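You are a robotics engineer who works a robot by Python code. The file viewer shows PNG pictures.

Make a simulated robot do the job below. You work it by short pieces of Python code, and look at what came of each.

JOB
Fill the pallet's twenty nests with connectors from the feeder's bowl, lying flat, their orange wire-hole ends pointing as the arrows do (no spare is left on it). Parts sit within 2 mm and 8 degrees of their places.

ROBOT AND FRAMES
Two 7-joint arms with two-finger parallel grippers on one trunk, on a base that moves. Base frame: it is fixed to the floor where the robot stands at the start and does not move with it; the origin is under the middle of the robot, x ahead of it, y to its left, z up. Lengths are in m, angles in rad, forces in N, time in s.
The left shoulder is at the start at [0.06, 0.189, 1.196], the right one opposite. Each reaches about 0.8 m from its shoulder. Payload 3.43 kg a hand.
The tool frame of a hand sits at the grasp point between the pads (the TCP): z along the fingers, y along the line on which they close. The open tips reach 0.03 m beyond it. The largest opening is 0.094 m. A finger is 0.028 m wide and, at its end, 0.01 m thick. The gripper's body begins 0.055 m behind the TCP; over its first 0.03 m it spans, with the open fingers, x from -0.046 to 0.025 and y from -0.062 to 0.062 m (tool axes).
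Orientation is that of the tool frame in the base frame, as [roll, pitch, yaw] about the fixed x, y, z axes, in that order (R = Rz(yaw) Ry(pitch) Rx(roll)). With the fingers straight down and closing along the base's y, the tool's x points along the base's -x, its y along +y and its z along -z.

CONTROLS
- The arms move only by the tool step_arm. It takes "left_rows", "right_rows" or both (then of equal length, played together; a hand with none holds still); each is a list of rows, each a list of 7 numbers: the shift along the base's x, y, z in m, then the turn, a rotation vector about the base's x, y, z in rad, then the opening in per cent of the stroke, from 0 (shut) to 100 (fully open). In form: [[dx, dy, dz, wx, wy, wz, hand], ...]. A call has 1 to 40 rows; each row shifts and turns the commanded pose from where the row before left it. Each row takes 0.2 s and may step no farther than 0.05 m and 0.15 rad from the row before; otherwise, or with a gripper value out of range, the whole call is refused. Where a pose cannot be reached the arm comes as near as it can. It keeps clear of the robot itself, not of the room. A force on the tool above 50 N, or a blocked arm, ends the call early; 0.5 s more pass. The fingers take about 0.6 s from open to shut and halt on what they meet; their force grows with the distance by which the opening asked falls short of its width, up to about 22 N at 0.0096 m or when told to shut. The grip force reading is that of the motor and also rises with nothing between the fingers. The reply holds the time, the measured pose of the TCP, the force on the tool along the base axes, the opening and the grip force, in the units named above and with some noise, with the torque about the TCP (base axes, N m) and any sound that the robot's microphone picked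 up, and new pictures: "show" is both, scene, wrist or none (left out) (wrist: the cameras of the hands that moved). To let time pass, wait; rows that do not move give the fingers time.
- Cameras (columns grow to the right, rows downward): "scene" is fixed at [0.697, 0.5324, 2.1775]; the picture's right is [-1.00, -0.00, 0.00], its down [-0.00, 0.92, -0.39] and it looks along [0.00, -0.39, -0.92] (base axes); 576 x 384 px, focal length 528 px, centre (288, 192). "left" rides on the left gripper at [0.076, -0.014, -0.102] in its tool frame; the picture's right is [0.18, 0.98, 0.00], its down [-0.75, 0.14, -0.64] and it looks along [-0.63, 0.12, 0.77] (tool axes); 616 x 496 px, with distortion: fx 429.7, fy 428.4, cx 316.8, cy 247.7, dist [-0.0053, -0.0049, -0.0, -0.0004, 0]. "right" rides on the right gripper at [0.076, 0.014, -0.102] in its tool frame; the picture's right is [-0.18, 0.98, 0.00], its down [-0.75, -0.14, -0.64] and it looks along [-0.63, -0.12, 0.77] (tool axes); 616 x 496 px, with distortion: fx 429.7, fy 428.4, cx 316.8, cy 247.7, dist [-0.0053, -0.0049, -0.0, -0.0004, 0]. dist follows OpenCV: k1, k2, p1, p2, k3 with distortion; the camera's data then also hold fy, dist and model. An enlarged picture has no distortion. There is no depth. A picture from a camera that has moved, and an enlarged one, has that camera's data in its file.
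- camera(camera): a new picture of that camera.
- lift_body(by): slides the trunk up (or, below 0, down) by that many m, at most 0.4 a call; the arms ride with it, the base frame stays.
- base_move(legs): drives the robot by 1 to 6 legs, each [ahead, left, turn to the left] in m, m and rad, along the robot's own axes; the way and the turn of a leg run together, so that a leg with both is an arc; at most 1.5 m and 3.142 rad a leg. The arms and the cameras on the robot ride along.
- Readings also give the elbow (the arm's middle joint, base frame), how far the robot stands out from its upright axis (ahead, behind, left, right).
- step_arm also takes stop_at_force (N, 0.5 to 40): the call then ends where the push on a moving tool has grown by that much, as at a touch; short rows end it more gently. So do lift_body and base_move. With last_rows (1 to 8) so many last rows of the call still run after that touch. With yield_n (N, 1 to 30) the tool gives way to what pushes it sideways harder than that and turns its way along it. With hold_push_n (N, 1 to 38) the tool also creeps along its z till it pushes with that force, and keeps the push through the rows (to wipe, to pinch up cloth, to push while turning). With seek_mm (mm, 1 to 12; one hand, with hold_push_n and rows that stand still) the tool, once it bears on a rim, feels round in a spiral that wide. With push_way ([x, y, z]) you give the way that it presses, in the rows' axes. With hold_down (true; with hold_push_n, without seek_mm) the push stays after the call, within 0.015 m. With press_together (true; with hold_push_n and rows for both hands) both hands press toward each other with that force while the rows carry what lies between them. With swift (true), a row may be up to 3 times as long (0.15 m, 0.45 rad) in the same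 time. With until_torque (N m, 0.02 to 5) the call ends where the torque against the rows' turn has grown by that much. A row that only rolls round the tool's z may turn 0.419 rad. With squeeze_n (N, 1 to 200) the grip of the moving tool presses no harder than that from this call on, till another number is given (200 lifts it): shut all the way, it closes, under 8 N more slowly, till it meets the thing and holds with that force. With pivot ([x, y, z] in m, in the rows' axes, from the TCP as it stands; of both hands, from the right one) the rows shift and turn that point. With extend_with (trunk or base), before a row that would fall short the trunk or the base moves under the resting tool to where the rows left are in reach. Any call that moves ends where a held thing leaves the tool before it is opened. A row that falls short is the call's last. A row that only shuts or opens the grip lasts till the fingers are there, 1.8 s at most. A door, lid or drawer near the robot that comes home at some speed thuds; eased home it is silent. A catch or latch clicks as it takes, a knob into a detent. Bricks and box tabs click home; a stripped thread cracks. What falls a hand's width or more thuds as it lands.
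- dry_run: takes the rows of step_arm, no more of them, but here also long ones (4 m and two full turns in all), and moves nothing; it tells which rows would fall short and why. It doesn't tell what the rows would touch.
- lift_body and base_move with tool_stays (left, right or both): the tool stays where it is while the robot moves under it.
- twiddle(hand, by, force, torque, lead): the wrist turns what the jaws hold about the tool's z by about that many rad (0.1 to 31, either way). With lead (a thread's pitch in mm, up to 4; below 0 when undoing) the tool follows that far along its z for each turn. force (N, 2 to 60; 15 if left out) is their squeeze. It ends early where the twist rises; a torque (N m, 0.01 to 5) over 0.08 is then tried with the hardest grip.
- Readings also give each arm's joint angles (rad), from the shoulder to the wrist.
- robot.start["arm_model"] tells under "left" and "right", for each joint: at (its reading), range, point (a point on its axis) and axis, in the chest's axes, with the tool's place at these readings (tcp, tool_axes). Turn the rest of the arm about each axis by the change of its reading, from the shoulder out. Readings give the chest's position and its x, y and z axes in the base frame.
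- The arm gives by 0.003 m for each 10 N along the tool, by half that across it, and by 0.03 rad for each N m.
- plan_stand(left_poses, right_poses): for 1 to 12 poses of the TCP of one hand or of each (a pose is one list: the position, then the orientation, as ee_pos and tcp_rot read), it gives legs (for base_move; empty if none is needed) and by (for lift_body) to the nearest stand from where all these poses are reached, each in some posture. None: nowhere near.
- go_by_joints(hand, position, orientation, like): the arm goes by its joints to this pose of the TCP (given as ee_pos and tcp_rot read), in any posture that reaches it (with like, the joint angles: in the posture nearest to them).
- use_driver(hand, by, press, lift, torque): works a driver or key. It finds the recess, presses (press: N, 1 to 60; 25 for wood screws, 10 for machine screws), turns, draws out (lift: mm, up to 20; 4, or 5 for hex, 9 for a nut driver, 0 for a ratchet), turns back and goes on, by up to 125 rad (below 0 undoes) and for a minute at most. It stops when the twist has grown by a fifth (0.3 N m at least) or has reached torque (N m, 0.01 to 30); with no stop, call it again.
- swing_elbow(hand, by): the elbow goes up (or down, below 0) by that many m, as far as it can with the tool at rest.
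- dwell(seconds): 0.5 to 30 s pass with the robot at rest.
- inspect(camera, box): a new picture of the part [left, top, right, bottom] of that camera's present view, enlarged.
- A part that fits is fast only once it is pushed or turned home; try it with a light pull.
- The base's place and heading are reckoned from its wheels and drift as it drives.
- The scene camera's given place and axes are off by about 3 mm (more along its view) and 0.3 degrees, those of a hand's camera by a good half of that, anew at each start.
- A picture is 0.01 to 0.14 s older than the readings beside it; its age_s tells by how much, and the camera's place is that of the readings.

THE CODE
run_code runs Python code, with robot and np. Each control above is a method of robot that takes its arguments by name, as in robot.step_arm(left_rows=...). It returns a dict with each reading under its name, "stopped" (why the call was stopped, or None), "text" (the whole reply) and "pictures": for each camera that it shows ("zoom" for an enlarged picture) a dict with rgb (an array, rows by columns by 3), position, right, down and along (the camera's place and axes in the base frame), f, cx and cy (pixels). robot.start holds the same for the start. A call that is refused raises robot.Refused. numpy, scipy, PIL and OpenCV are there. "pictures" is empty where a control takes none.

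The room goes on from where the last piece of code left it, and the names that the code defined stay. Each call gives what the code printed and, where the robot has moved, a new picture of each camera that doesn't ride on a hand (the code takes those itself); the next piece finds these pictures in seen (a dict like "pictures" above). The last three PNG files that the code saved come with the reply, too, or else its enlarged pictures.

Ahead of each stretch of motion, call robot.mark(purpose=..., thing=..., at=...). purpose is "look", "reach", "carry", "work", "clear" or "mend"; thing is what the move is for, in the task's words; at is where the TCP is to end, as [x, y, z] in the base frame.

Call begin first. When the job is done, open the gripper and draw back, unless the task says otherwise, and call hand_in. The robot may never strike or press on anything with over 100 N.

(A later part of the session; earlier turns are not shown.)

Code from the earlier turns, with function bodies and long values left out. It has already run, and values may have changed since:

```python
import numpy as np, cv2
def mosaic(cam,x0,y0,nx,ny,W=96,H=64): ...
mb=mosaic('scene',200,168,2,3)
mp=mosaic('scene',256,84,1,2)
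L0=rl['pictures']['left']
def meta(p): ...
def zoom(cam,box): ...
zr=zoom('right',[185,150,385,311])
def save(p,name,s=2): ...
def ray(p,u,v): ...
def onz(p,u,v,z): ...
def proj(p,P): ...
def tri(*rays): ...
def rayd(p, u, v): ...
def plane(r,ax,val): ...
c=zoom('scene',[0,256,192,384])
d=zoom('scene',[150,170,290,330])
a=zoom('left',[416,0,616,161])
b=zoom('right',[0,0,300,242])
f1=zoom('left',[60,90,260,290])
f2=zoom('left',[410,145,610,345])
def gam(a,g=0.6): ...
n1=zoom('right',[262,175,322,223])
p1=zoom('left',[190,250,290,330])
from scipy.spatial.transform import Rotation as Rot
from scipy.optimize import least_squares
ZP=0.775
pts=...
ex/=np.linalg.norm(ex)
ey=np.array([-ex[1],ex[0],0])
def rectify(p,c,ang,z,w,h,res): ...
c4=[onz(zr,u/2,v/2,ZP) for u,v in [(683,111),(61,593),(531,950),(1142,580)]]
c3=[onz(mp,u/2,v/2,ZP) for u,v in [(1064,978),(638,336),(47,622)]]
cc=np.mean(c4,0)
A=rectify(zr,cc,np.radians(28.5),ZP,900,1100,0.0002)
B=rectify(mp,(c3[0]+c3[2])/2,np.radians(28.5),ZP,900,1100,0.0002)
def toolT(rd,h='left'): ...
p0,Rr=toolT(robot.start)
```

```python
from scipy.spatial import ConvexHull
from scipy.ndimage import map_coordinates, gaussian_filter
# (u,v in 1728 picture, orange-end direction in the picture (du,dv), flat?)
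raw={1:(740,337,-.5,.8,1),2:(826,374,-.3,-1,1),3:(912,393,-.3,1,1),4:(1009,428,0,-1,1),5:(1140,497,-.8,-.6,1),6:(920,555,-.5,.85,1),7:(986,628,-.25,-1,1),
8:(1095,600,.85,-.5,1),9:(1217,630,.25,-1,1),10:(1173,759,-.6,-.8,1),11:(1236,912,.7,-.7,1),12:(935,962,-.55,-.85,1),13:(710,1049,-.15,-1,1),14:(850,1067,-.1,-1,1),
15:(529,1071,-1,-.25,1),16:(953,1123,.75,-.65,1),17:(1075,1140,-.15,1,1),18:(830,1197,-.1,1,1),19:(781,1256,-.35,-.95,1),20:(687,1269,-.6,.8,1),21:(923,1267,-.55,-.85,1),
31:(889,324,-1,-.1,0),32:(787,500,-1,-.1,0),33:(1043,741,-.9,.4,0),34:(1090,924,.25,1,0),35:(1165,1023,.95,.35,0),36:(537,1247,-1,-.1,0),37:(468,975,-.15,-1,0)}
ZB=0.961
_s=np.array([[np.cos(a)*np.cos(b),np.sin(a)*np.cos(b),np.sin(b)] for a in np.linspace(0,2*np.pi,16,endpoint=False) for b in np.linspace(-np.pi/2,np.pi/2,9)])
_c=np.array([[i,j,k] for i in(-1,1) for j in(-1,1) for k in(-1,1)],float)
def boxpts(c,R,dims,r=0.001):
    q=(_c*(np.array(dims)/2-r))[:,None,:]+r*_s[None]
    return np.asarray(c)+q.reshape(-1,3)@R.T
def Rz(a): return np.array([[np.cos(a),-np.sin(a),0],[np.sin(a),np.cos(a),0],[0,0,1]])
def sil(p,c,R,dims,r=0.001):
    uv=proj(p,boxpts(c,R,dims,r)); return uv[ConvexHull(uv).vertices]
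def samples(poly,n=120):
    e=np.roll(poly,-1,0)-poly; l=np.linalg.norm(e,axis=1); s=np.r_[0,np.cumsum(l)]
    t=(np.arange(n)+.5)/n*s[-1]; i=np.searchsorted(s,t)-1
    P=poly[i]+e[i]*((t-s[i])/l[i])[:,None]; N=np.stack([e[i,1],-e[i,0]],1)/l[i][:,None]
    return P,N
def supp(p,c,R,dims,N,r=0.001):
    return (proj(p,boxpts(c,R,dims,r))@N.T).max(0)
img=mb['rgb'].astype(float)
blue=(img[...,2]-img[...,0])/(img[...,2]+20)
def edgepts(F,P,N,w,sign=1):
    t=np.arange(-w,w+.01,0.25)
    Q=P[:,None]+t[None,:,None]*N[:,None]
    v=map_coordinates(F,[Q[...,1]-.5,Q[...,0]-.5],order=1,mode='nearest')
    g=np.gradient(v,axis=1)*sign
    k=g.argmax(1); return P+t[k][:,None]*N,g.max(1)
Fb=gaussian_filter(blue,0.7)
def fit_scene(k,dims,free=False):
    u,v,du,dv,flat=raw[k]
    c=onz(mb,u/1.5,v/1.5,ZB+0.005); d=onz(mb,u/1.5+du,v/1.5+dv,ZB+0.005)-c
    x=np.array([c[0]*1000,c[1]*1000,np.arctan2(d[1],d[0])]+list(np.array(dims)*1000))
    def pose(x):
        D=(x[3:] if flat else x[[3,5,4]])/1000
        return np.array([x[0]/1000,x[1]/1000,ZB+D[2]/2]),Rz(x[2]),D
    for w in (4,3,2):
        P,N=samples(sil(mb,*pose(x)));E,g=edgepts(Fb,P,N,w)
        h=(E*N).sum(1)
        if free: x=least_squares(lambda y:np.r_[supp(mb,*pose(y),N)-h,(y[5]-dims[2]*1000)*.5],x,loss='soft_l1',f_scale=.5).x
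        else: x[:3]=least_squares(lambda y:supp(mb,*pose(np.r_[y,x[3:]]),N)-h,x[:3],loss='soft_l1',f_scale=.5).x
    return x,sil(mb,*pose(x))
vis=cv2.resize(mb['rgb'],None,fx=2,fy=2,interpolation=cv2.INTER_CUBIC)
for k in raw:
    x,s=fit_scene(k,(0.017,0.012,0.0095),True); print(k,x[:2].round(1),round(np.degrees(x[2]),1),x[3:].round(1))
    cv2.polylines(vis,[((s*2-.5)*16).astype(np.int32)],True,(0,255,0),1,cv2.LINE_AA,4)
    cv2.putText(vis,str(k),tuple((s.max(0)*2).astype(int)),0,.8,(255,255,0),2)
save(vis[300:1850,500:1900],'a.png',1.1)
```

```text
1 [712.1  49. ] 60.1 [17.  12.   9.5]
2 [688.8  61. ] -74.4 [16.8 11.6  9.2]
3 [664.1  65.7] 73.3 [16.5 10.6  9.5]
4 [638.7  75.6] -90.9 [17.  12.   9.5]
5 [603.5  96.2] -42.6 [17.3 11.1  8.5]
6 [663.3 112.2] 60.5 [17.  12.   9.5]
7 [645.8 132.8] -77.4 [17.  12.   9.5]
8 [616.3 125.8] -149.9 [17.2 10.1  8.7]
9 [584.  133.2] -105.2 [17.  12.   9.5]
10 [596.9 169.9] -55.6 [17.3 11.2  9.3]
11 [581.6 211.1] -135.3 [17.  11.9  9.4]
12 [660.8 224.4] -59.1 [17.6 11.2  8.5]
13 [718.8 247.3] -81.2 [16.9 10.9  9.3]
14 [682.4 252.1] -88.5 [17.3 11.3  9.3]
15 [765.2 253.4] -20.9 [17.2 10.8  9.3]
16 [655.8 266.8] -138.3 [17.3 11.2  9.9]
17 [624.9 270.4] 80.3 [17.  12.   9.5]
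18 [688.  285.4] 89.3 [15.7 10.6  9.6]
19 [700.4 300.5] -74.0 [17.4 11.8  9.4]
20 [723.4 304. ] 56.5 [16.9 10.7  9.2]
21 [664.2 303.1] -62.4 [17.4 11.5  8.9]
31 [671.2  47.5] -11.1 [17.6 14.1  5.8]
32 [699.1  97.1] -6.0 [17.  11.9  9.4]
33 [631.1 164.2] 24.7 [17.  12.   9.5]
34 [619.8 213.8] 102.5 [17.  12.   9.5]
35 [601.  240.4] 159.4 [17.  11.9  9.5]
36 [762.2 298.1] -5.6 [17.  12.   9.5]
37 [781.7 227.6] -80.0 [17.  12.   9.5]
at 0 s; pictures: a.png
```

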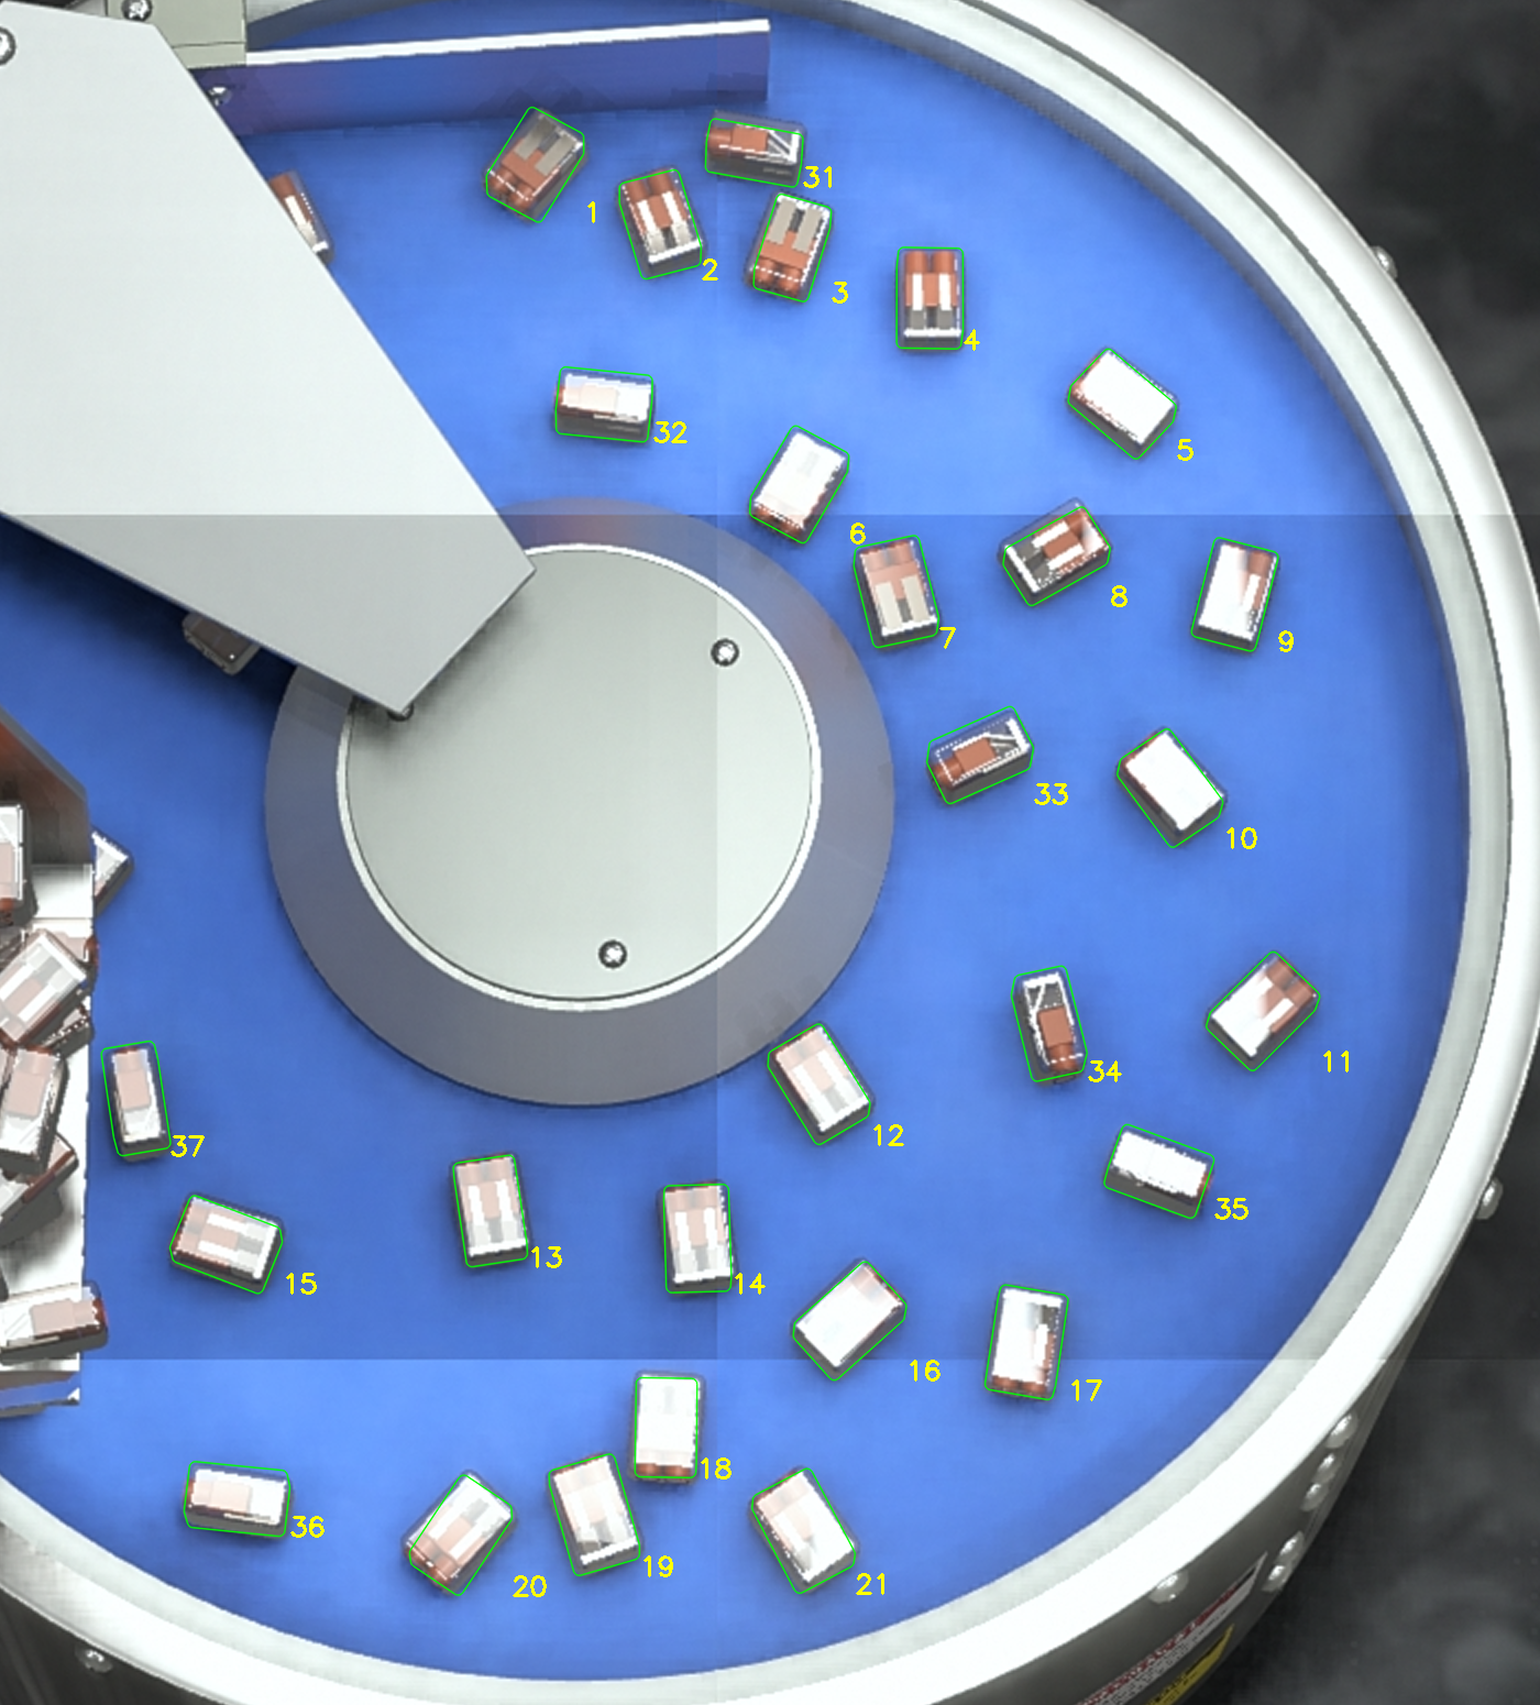

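```python
def Rtool(psi):
    # psi: heading of the tool's x (camera side), fingers down
    x=np.array([np.cos(psi),np.sin(psi),0]);z=np.array([0,0,-1.]);return np.array([x,np.cross(z,x),z]).T
def pose6(p,psi): return list(map(float,p))+list(map(float,Rot.from_matrix(Rtool(psi)).as_euler('xyz')))
P=[pose6([0.76,-0.25,0.81],np.radians(209)),pose6([0.665,-0.305,0.81],np.radians(209)),pose6([0.575,-0.165,0.81],np.radians(209)),pose6([0.675,-0.11,0.81],np.radians(209)),
   pose6([0.725,0.305,0.995],np.radians(236)),pose6([0.765,0.25,0.995],np.radians(160)),pose6([0.725,0.305,1.04],np.radians(236)),pose6([0.585,0.13,1.04],np.radians(255)),pose6([0.6,-0.05,1.05],np.radians(200))]
print(robot.plan_stand(left_poses=P)['text'])
print(robot.plan_stand(right_poses=P)['text'])
AM=robot.start['arm_model']
def fk(q,h='left',chest=(np.zeros(3),np.eye(3))):
    m=AM[h];R=np.eye(3);t=np.zeros(3);pts=[]
    for i in range(7):
        a=np.array(m['axis'][i]);a=a/np.linalg.norm(a);p=np.array(m['point'][i])
        pts.append(R@p+t)
        Ri=Rot.from_rotvec(a*(q[i]-m['at'][i])).as_matrix()
        t=t+R@(p-Ri@p);R=R@Ri
    T=np.array(m['tool_axes']).T
    c,C=chest
    return c+C@(R@np.array(m['tcp'])+t),C@R@T,c+np.array(pts)@C.T
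print(fk(robot.start['left_joint angles'],'left',(np.array(robot.start['chest position']),np.array(robot.start['chest axes']).T))[:2])
def planar_ok(r,dz):
    # r: horizontal distance shoulder->tcp, dz: tcp z - shoulder z ; returns the span of j2 that works & best margins
    W=np.array([r,dz+0.205]);out=[]
    for j2 in np.arange(-0.31,2.7,0.02):
        a1=j2-0.0004;P3=0.1587*np.array([np.sin(a1),np.cos(a1)]);d=W-P3;D=np.linalg.norm(d)
        l2,l3=0.1626,0.2727
        if D>l2+l3 or D<l3-l2: continue
        base=np.arctan2(d[0],d[1]);A=np.arccos((l2*l2+D*D-l3*l3)/(2*l2*D));a2=base-A
        P4=P3+l2*np.array([np.sin(a2),np.cos(a2)]);a3=np.arctan2(*(W-P4))
        j3=a2-a1-0.2143;j4=a3-a2+0.342;j6=0.9477-(a3-2.0648)
        mg=min(j3+0.454,1.658-j3,j4-0.035,2.566-j4,0.96-j6)
        if mg>0: out.append((mg,j2,j3,j4,j6,P4[0],P4[1]))
    return max(out) if out else None
for dz in (-0.5,-0.45,-0.4,-0.35,-0.3,-0.25,-0.2,-0.15):
    rs=[r for r in np.arange(0.15,0.6,0.005) if planar_ok(r,dz)]
    print(dz,round(min(rs),3),round(max(rs),3))
```

```text
legs: [[0.15, 0.075, 0.0], [0.0, 0.0, -1.571]]
by: 0.0
legs: [[0.15, -0.15, 0.0], [0.0, 0.0, 1.571]]
by: 0.1
(array([0.3672, 0.1897, 1.17  ]), array([[-1.    ,  0.0001,  0.0016],
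       [ 0.0001,  1.    ,  0.0001],
       [-0.0016,  0.0001, -1.    ]]))
-0.5 0.195 0.515
-0.45 0.195 0.54
-0.4 0.18 0.555
-0.35 0.15 0.56
-0.3 0.15 0.56
-0.25 0.15 0.55
-0.2 0.15 0.53
-0.15 0.15 0.505
at 0 s; pictures: scene
```

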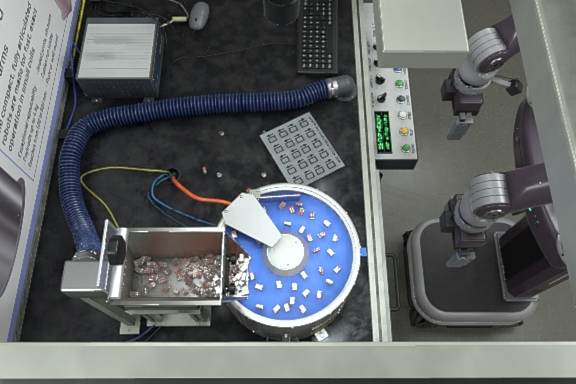

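```python
DIM=np.array([0.0175,0.012,0.0094])
def fit_scene(k,dims):
    u,v,du,dv,flat=raw[k]
    c=onz(mb,u/1.5,v/1.5,ZB+0.005); d=onz(mb,u/1.5+du,v/1.5+dv,ZB+0.005)-c
    x0=np.array([c[0],c[1],np.arctan2(d[1],d[0])]); D=np.array(dims) if flat else np.array(dims)[[0,2,1]]
    sc=np.array([.001,.001,.1])
    pose=lambda x:(np.array([x[0],x[1],ZB+D[2]/2]),Rz(x[2]),D)
    x=x0.copy()
    for w in (3,2,1.5):
        P,N=samples(sil(mb,*pose(x)));E,g=edgepts(Fb,P,N,w);h=(E*N).sum(1)
        x=x+sc*least_squares(lambda y:supp(mb,*pose(x+sc*y),N)-h,np.zeros(3),loss='soft_l1',f_scale=.7,diff_step=None).x
    return x,sil(mb,*pose(x))
SP={};vis=cv2.resize(mb['rgb'],None,fx=2,fy=2,interpolation=cv2.INTER_CUBIC)
for k in raw:
    x,s=fit_scene(k,DIM);SP[k]=x
    cv2.polylines(vis,[((s*2-.5)*16).astype(np.int32)],True,(0,255,0),1,cv2.LINE_AA,4)
    cv2.putText(vis,str(k),tuple((s.max(0)*2).astype(int)),0,.8,(255,255,0),2)
save(vis[300:1850,500:1900],'a.png',1.1)
sm=lambda u,v,h:onz(mb,u/1.5,v/1.5,ZB+h)
HUB=(sm(556,771,.001)+sm(985,771,.001))/2;print('hub',HUB,np.linalg.norm(sm(556,771,.001)-sm(985,771,.001))/2, [(h,(sm(605,755,h)+sm(935,755,h))/2) for h in (.01,.015,.02)])
print('fence',sm(545,317,.001),sm(899,293,.001),[(h,sm(899,246,h)) for h in (.03,.035,.04)])
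print('rim',[(h,sm(1440,760,h),sm(790,135,h),sm(790,1428,h)) for h in (.02,.03)],sm(1375,770,0))
print('plate',[sm(u,v,.04) for u,v in [(740,614),(654,710),(480,242)]])
print('chute',[(h,sm(435,815,h),sm(430,1160,h),sm(435,765,h),sm(428,1178,h)) for h in (.04,.07)],'knob',[(h,sm(332,820,h),sm(320,1085,h)) for h in (.08,.12)])
def rect(c,a,l,w):
    ex=np.array([np.cos(a),np.sin(a)]);ey=np.array([-ex[1],ex[0]])
    return np.array([c+ex*l/2*i+ey*w/2*j for i,j in((1,1),(-1,1),(-1,-1),(1,-1))])
def pdist(A,B):
    best=-1
    for Pn,Q in((A,B),(B,A)):
        e=np.roll(Pn,-1,0)-Pn;n=np.stack([e[:,1],-e[:,0]],1);n/=np.linalg.norm(n,axis=1)[:,None]
        best=max(best,((Q@n.T).min(0)-(Pn*n).sum(1)).max())
    return best
def circ(c,r,n=32): return np.array([c[:2]+r*np.array([np.cos(a),np.sin(a)]) for a in np.linspace(0,2*np.pi,n,endpoint=False)])
fa,fb=sm(545,317,.001)[:2],sm(899,293,.001)[:2]
FENCE=rect((fa+fb)/2+np.array([0,-.001]),np.arctan2(*(fb-fa)[::-1]),np.linalg.norm(fb-fa),.002)
def fingers(c,a,s,gap,th=0.0105,wd=0.028):
    ex=np.array([np.cos(a),np.sin(a)]);ey=np.array([-ex[1],ex[0]])
    return [rect(c+ex*s+ey*j*(gap+th)/2,a,wd,th) for j in(1,-1)]
def clearance(k,left,s,mode='w',m=0.002,PP=None,dy=0):
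    PP=PP or SP
    x=PP[k];a=x[2]+(0 if mode=='w' else np.pi/2);gap=(DIM[1] if mode=='w' else DIM[0])+2*m
    c=x[:2]+dy*np.array([-np.sin(a),np.cos(a)])
    out=[]
    for F in fingers(c,a,s,gap):
        for j in left:
            if j!=k and np.linalg.norm(PP[j][:2]-x[:2])<.06: out.append((pdist(F,rect(PP[j][:2],PP[j][2],DIM[0],DIM[1] if j<30 else DIM[2])),j))
        out.append((pdist(F,circ(HUB,.055)),'hub'))
        out.append((.161-np.linalg.norm(F-HUB[:2],axis=1).max(),'rim'))
    for F in fingers(c,a,s,gap,th=.015,wd=.029): out.append((pdist(F,FENCE),'fence'))
    return min(out,key=lambda t:t[0])
left=set(raw)
for k in range(1,22):
    print(k,(SP[k][:2]*1000).round(1),round(np.degrees(SP[k][2])),[(s,round(clearance(k,left,s/1000)[0]*1000,1),clearance(k,left,s/1000)[1]) for s in(-9,-5,0,5,9)])
```

```text
hub [0.7033 0.1714 0.962 ] 0.0569043224962853 [(0.01, array([0.7035, 0.1697, 0.971 ])), (0.015, array([0.7034, 0.1712, 0.976 ])), (0.02, array([0.7034, 0.1727, 0.981 ]))]
fence [0.7661 0.0416 0.962 ] [0.6683 0.0343 0.962 ] [(0.03, array([0.6689, 0.0324, 0.991 ])), (0.035, array([0.669 , 0.0345, 0.996 ])), (0.04, array([0.6691, 0.0366, 1.001 ]))]
rim [(0.02, array([0.5283, 0.1737, 0.981 ]), array([ 0.6985, -0.005 ,  0.981 ]), array([0.6978, 0.3452, 0.981 ])), (0.03, array([0.5297, 0.1767, 0.991 ]), array([ 0.6985, -0.0006,  0.991 ]), array([0.6978, 0.3468, 0.991 ]))] [0.5428 0.1705 0.961 ]
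plate [array([0.7112, 0.1406, 1.001 ]), array([0.7333, 0.1667, 1.001 ]), array([0.7818, 0.0356, 1.001 ])]
chute [(0.04, array([0.7889, 0.1947, 1.001 ]), array([0.7874, 0.2832, 1.001 ]), array([0.7893, 0.1815, 1.001 ]), array([0.7877, 0.2877, 1.001 ])), (0.07, array([0.7866, 0.2034, 1.031 ]), array([0.7851, 0.2896, 1.031 ]), array([0.787 , 0.1904, 1.031 ]), array([0.7854, 0.2939, 1.031 ]))] knob [(0.08, array([0.8112, 0.2075, 1.041 ]), array([0.8115, 0.2736, 1.041 ])), (0.12, array([0.8072, 0.219 , 1.081 ]), array([0.8074, 0.2827, 1.081 ]))]
1 [711.8  49.3] 60 [(-9, np.float64(-13.8), 'fence'), (-5, np.float64(-17.1), 'fence'), (0, np.float64(-13.2), 'fence'), (5, np.float64(-9.1), 'fence'), (9, np.float64(-5.7), 'fence')]
2 [688.6  60.8] -74 [(-9, np.float64(-6.4), 3), (-5, np.float64(-6.4), 3), (0, np.float64(-7.5), 31), (5, np.float64(-7.5), 31), (9, np.float64(-9.6), 1)]
3 [664.7  65.5] 74 [(-9, np.float64(-12.0), 31), (-5, np.float64(-8.0), 31), (0, np.float64(-3.9), 2), (5, np.float64(-3.9), 2), (9, np.float64(-3.9), 2)]
4 [638.7  75.6] -91 [(-9, np.float64(2.6), 3), (-5, np.float64(1.6), 3), (0, np.float64(0.3), 3), (5, np.float64(-0.4), 3), (9, np.float64(-0.4), 3)]
5 [603.5  96.4] -39 [(-9, np.float64(1.9), 8), (-5, np.float64(1.9), 8), (0, np.float64(1.9), 8), (5, np.float64(1.9), 8), (9, np.float64(1.9), 8)]
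6 [663.1 112.5] 61 [(-9, np.float64(-0.8), 7), (-5, np.float64(-3.6), 7), (0, np.float64(-3.6), 7), (5, np.float64(-3.6), 7), (9, np.float64(-6.6), 'hub')]
7 [645.9 133.2] -77 [(-9, np.float64(-8.9), 'hub'), (-5, np.float64(-8.6), 'hub'), (0, np.float64(-7.7), 'hub'), (5, np.float64(-6.3), 'hub'), (9, np.float64(-9.5), 6)]
8 [616.5 125.3] -149 [(-9, np.float64(-2.3), 7), (-5, np.float64(1.7), 7), (0, np.float64(4.5), 9), (5, np.float64(0.5), 5), (9, np.float64(-3.2), 5)]
9 [584.  133.2] -105 [(-9, np.float64(4.7), 8), (-5, np.float64(4.7), 8), (0, np.float64(4.7), 8), (5, np.float64(4.7), 8), (9, np.float64(3.5), 5)]
10 [596.9 169.9] -55 [(-9, np.float64(12.6), 9), (-5, np.float64(8.7), 33), (0, np.float64(3.7), 33), (5, np.float64(-1.3), 33), (9, np.float64(-2.1), 33)]
11 [581.6 211.1] -135 [(-9, np.float64(3.8), 35), (-5, np.float64(7.2), 34), (0, np.float64(10.0), 'rim'), (5, np.float64(7.5), 'rim'), (9, np.float64(5.5), 'rim')]
12 [660.9 224.5] -58 [(-9, np.float64(5.1), 14), (-5, np.float64(3.8), 'hub'), (0, np.float64(-1.2), 'hub'), (5, np.float64(-6.2), 'hub'), (9, np.float64(-10.2), 'hub')]
13 [718.9 247.2] -81 [(-9, np.float64(9.3), 18), (-5, np.float64(9.2), 'hub'), (0, np.float64(4.2), 'hub'), (5, np.float64(-0.7), 'hub'), (9, np.float64(-4.6), 'hub')]
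14 [682.5 252.1] -85 [(-9, np.float64(-3.9), 16), (-5, np.float64(-3.6), 16), (0, np.float64(0.5), 16), (5, np.float64(1.9), 12), (9, np.float64(0.1), 12)]
15 [765.2 253.2] -14 [(-9, np.float64(9.4), 37), (-5, np.float64(5.4), 37), (0, np.float64(0.4), 37), (5, np.float64(-4.6), 37), (9, np.float64(-6.9), 37)]
16 [655.8 266.7] -139 [(-9, np.float64(-0.5), 14), (-5, np.float64(-0.5), 14), (0, np.float64(-0.5), 14), (5, np.float64(-1.4), 17), (9, np.float64(-3.9), 17)]
17 [624.9 270.4] 80 [(-9, np.float64(2.3), 16), (-5, np.float64(2.3), 16), (0, np.float64(2.3), 16), (5, np.float64(2.3), 16), (9, np.float64(2.3), 16)]
18 [687.9 285.2] 84 [(-9, np.float64(1.0), 19), (-5, np.float64(-3.0), 19), (0, np.float64(-7.9), 19), (5, np.float64(-12.3), 19), (9, np.float64(-12.3), 19)]
19 [700.5 300.5] -69 [(-9, np.float64(-5.1), 18), (-5, np.float64(-8.7), 18), (0, np.float64(-10.5), 18), (5, np.float64(-10.5), 18), (9, np.float64(-10.5), 18)]
20 [723.4 304. ] 53 [(-9, np.float64(-12.7), 19), (-5, np.float64(-9.3), 19), (0, np.float64(-5.1), 19), (5, np.float64(-0.9), 19), (9, np.float64(-2.2), 'rim')]
21 [664.3 303.2] -57 [(-9, np.float64(-4.3), 'rim'), (-5, np.float64(-0.5), 'rim'), (0, np.float64(3.4), 18), (5, np.float64(-1.6), 18), (9, np.float64(-5.6), 18)]
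at 0 s; pictures: a.png
```

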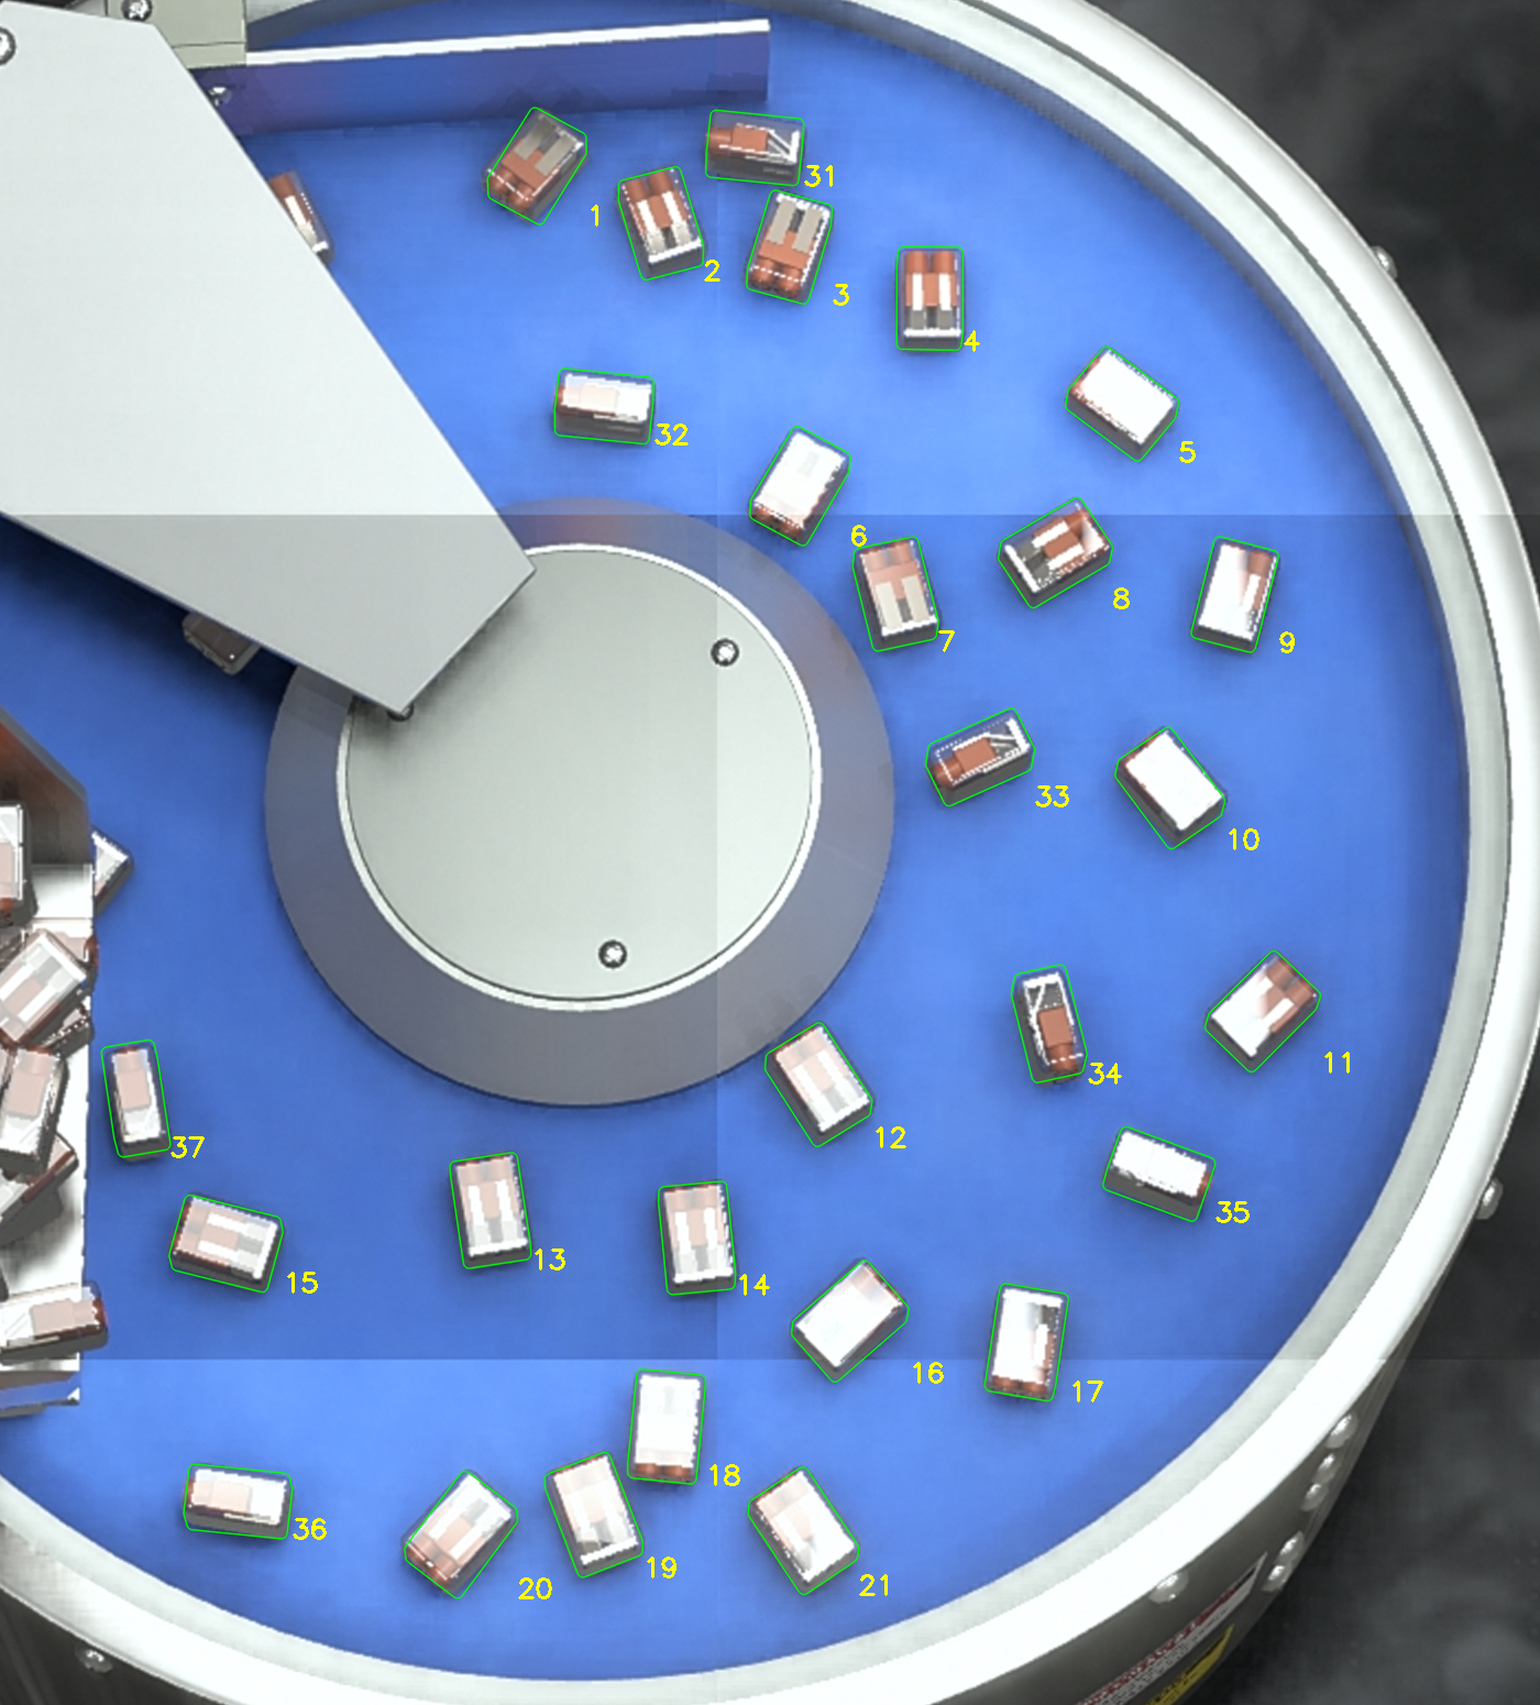

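```python
def best(k,left,PP=None,m=0.002,smax=12):
    out=[]
    for mode in 'wl':
        for s in range(-smax,smax+1):
            c,j=clearance(k,left,s/1000,mode,m,PP)
            out.append((min(c*1000,3)-0.08*abs(s)-(0.5 if mode=='l' else 0),round(c*1000,1),mode,s,j))
    return max(out)
left=set(raw);todo=set(range(1,22))
while todo:
    b={k:best(k,left) for k in todo};k=max(b,key=lambda k:b[k][0]);print(k,b[k][1:]);todo.remove(k);left.remove(k)
for k in range(31,38): print(k,[(s,round(clearance(k,left,s/1000,'l')[0]*1000,1)) for s in (-8,0,8)])
```

```text
8 (np.float64(4.5), 'w', 0, 9)
5 (np.float64(14.6), 'w', 0, 'rim')
9 (np.float64(12.5), 'w', 0, 'rim')
10 (np.float64(3.7), 'w', 0, 33)
11 (np.float64(10.0), 'w', 0, 'rim')
13 (np.float64(4.2), 'w', 0, 'hub')
21 (np.float64(3.4), 'w', 0, 18)
15 (np.float64(3.4), 'w', -3, 37)
12 (np.float64(3.8), 'w', -5, 'hub')
14 (np.float64(3.7), 'w', 4, 16)
16 (np.float64(3.1), 'w', -2, 17)
17 (np.float64(11.6), 'w', 0, 'rim')
4 (np.float64(4.1), 'l', 0, 3)
18 (np.float64(3.0), 'w', -11, 19)
19 (np.float64(3.2), 'l', -2, 20)
20 (np.float64(5.5), 'w', 0, 'rim')
7 (np.float64(3.5), 'l', -12, 6)
6 (np.float64(3.3), 'w', -1, 'hub')
3 (np.float64(0.1), 'l', 12, 31)
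2 (np.float64(2.1), 'w', -11, 31)
1 (np.float64(-3.3), 'w', 12, 'fence')
31 [(-8, np.float64(-15.2)), (0, np.float64(-7.3)), (8, np.float64(0.6))]
32 [(-8, np.float64(13.3)), (0, np.float64(5.5)), (8, np.float64(-2.4))]
33 [(-8, np.float64(-7.7)), (0, np.float64(-6.6)), (8, np.float64(-4.2))]
34 [(-8, np.float64(1.7)), (0, np.float64(0.5)), (8, np.float64(0.5))]
35 [(-8, np.float64(5.1)), (0, np.float64(-1.6)), (8, np.float64(-2.9))]
36 [(-8, np.float64(7.2)), (0, np.float64(-0.0)), (8, np.float64(-7.3))]
37 [(-8, np.float64(13.4)), (0, np.float64(21.0)), (8, np.float64(28.6))]
at 0 s; pictures: none, as the robot has not moved
```

```python
robot.mark(purpose='reach',thing="connectors in the feeder's bowl",at=[0.39,-0.26,1.168])
r=robot.base_move(legs=[[0.066,0.1117,-1.309]])
print(r['text']); last=r
```

```text
t: 3.8
left_ee_pos: [0.3953, -0.2599, 1.1685]
left_tcp_rot: [-3.141, 0.001, 1.84]
left_wrist_force: [0.5, -0.1, -0.6]
left_ft_torque: [-0.01, 0.0, -0.02]
left_finger_gap: 0.0942
left_grasp_force: 0.1
left_joint angles: [0.002, 0.005, 0.197, 1.99, 0.0, 0.949, -0.003]
left_elbow: [0.3299, -0.0277, 1.5059]
right_ee_pos: [0.1141, -0.3055, 1.1798]
right_tcp_rot: [3.139, -0.002, 1.84]
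right_wrist_force: [-0.5, 0.8, -0.5]
right_ft_torque: [0.02, -0.01, 0.0]
right_finger_gap: 0.0942
right_grasp_force: 0.0
right_joint angles: [-0.332, 0.061, -0.021, 2.142, 0.0, 0.962, 0.33]
right_elbow: [-0.0232, -0.1038, 1.512]
trunk travel left (down, up): [-0.768, 0.222]
robot x, y, heading: [0.1157, 0.0465, -1.301]
stands out: [0.414, 0.25, 0.255, 0.272]
chest position: [0.1146, 0.0433, 1.1958]
chest axes: [[0.2659, -0.964, -0.0006], [0.964, 0.2659, -0.0002], [0.0003, -0.0005, 1.0]]
at 4 s; pictures: scene
```

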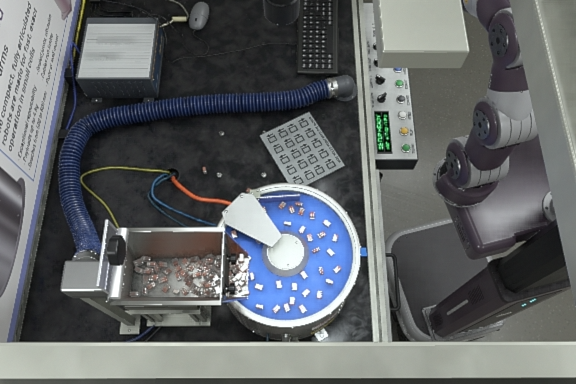

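```python
import time
for i in range(3):
    q=robot.camera(camera='left');p=q['pictures']['left'];print(list(q.keys()),repr(p['position'].tolist()),p['right'].tolist(),p['age_s']);time.sleep(0.05)
L1=p
print(last['left_ee_pos'],last['left_tcp_rot'],last['left_joint angles'])
def chest(rd): return (np.array(rd['chest position']),np.array(rd['chest axes']).T)
print(fk(last['left_joint angles'],'left',chest(last)))
save(L1,'a.png',2)
def rows_from(wps,p0,psi0,R0=None):
    rows=[];p=np.array(p0,float);R=Rtool(psi0) if R0 is None else R0
    for (q,psi,g) in wps:
        Rn=Rtool(psi);w=Rot.from_matrix(Rn@R.T).as_rotvec()
        rows.append([*map(float,np.array(q)-p),*map(float,w),float(g)]);p=np.array(q,float);R=Rn
    return rows
p0,Rr=toolT(last);psi0=np.arctan2(Rr[1,0],Rr[0,0]);print(np.degrees(psi0))
wps=[([0.55,0.0,1.1],np.radians(170),50),([0.616,0.125,1.03],np.radians(211),20),([0.616,0.125,0.995],np.radians(211),20),([0.725,0.305,1.03],np.radians(233),20),([0.725,0.305,0.995],np.radians(233),20),([0.76,0.253,1.03],np.radians(166),20),([0.65,-0.05,1.04],np.radians(209),20),([0.76,-0.25,0.85],np.radians(209),20),([0.76,-0.25,0.81],np.radians(209),20),([0.665,-0.305,0.81],np.radians(209),20),([0.575,-0.165,0.81],np.radians(209),20),([0.575,-0.165,0.81],np.radians(119),20)]
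print(robot.dry_run(left_rows=rows_from(wps,p0,psi0))['text'])
```

```text
['stopped', 'text', 'taken', 'pictures'] [0.36, -0.1912, 1.2721] [0.8989, 0.4382, -0.0017] 0.023
['stopped', 'text', 'taken', 'pictures'] [0.36, -0.1912, 1.2721] [0.8989, 0.4382, -0.0017] 0.023
['stopped', 'text', 'taken', 'pictures'] [0.36, -0.1912, 1.2721] [0.8989, 0.4382, -0.0017] 0.023
[0.3953, -0.2599, 1.1685] [-3.141, 0.001, 1.84] [0.002, 0.005, 0.197, 1.99, 0.0, 0.949, -0.003]
(array([ 0.3943, -0.2591,  1.1694]), array([[-0.2649,  0.9643,  0.0003],
       [ 0.9643,  0.2649, -0.0008],
       [-0.0008,  0.0001, -1.    ]]), array([[ 0.3121,  0.0365,  1.0962],
       [ 0.3121,  0.0366,  1.1962],
       [ 0.3122,  0.0358,  1.3549],
       [ 0.3299, -0.0276,  1.5036],
       [ 0.3542, -0.1148,  1.4814],
       [ 0.3942, -0.259 ,  1.3744],
       [ 0.3942, -0.259 ,  1.3044]]))
105.42423430407149
every row is in reach
at 4 s; pictures: scene, a.png
```

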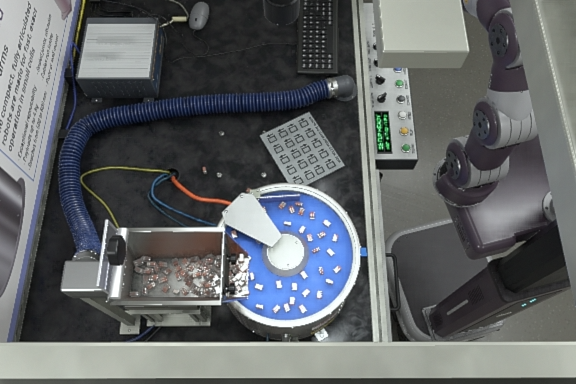

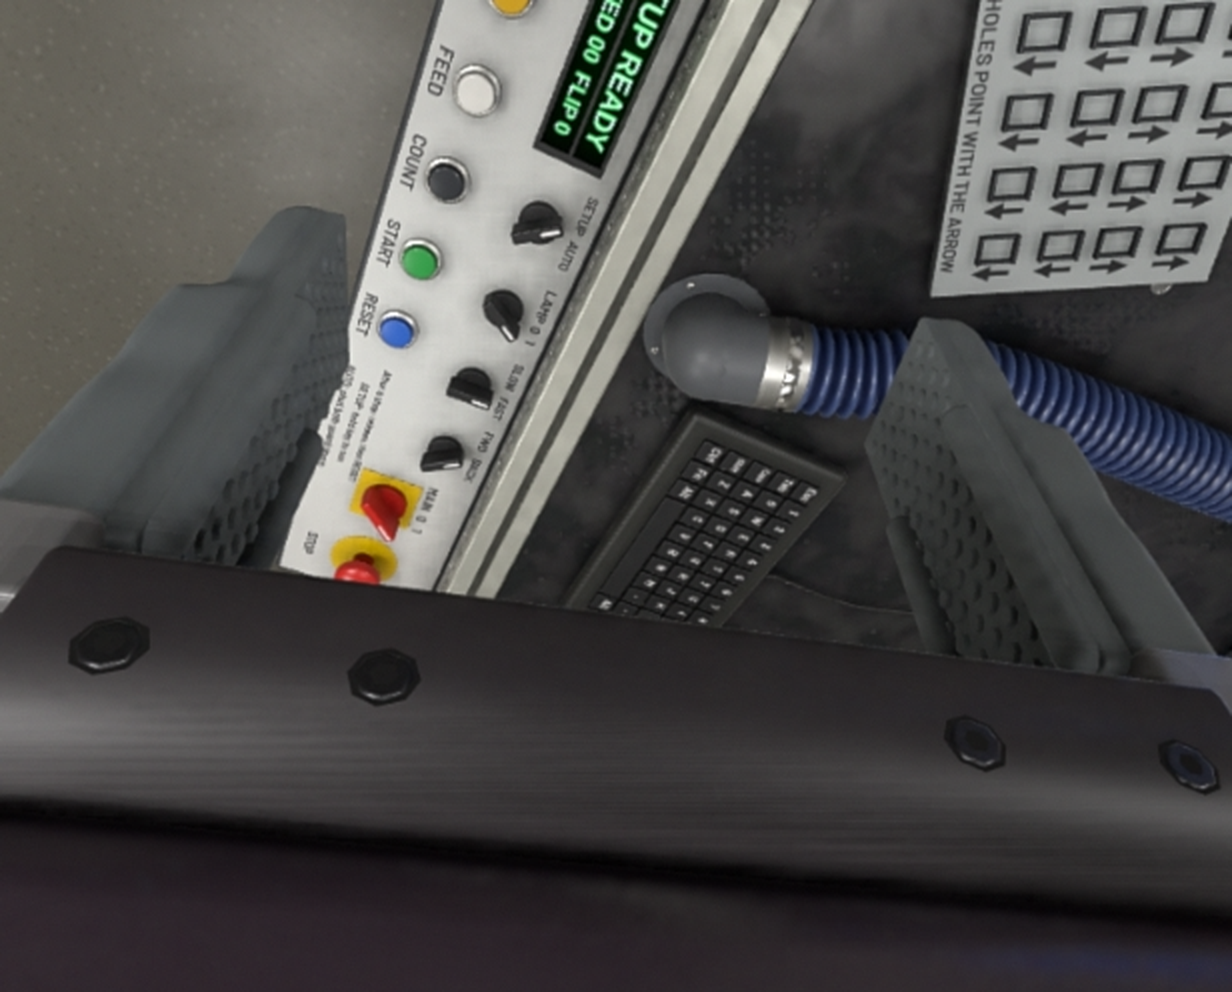

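```python
t=zoom('left',[140,170,220,250]); save(np.rot90(t['rgb'],1),'a.png',1.5)
zp1=zoom('left',[440,0,616,160]); save(zp1,'b.png',2); print(meta(zp1))
p0,Rr=toolT(last)
print('cam in tool',Rr.T@(L1['position']-p0),Rr.T@L1['right'],Rr.T@L1['down'],Rr.T@L1['along'])
```

```text
{'position': array([ 0.36  , -0.1912,  1.2721]), 'right': array([ 0.8989,  0.4382, -0.0017]), 'down': array([ 0.337 , -0.6886,  0.6421]), 'along': array([ 0.2801, -0.5778, -0.7666]), 'f': 1323.4, 'cx': -346.8, 'cy': 771.5, 'age_s': 0.023}
cam in tool [ 0.0755 -0.0158 -0.1037] [0.1833 0.9831 0.0009] [-0.7541  0.1413 -0.6414] [-0.6307  0.1168  0.7672]
at 4 s; pictures: a.png, b.png
```

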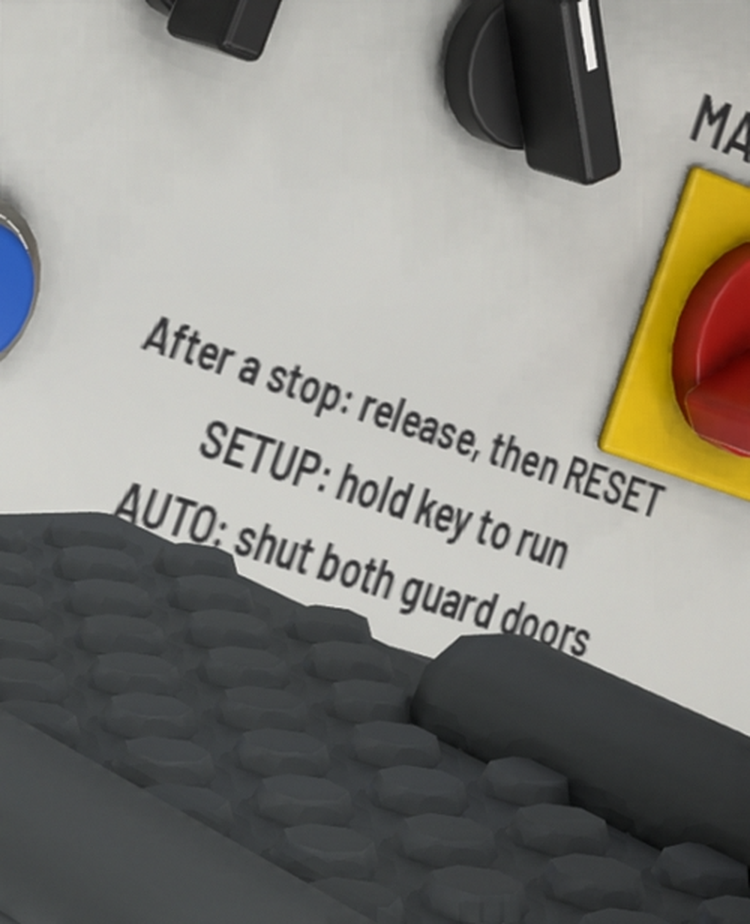

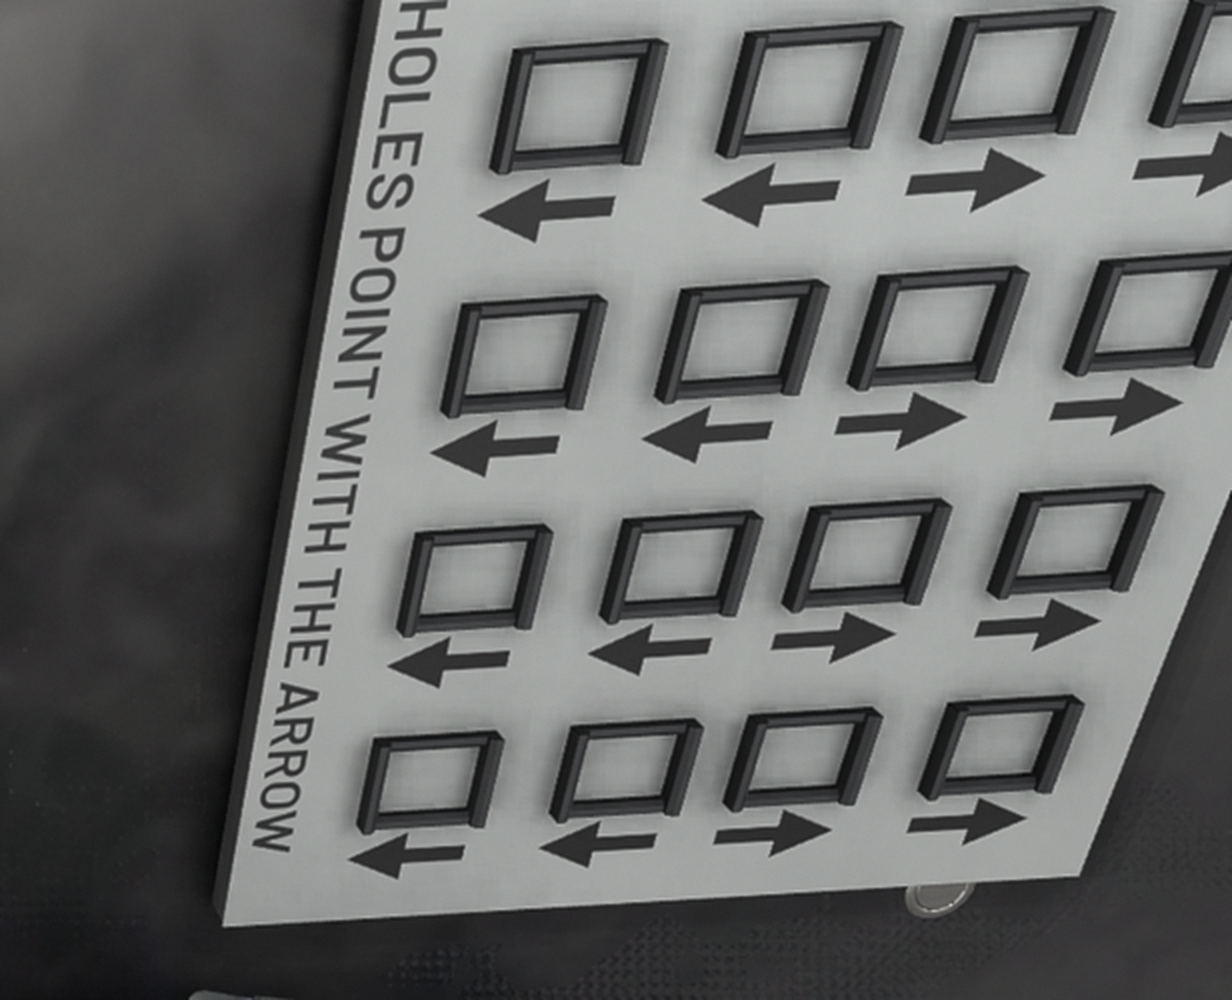

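```python
print(onz(zp1,112,463,ZP),onz(zp1,1081/2,438,ZP),c4[1],c4[2])
# zoomed rectified piece for the arrow's shape
A=rectify(n1,pts['o_near']+ex*0.0117-ey*0.009,np.radians(29.2),ZP,1000,1000,0.00005)
for i in range(0,1001,100):
    cv2.line(A,(i,0),(i,999),(255,255,0),1);cv2.line(A,(0,i),(999,i),(255,255,0),1)
save(gam(A),'a.png',1)
e1=np.array([np.cos(np.radians(29.2)),np.sin(np.radians(29.2)),0]);e2=np.array([-e1[1],e1[0],0]);o=pts['o_near']+ex*0.0117-ey*0.009
for u,v in [(520,383),(683,450),(638,476),(760,589),(728,613),(609,502),(572,529)]:
    d=onz(n1,u/2,v/2,ZP)-o;print(round(d@e1*1000,2),round(d@e2*1000,2))
```

```text
[ 0.6382 -0.3351  0.775 ] [ 0.7867 -0.2503  0.775 ] [ 0.6409 -0.3422  0.775 ] [ 0.7888 -0.26    0.775 ]
-12.18 -16.22
-1.07 -11.33
-1.47 -15.09
10.84 -14.83
10.91 -17.85
-1.17 -18.03
-1.16 -21.46
at 4 s; pictures: a.png
```

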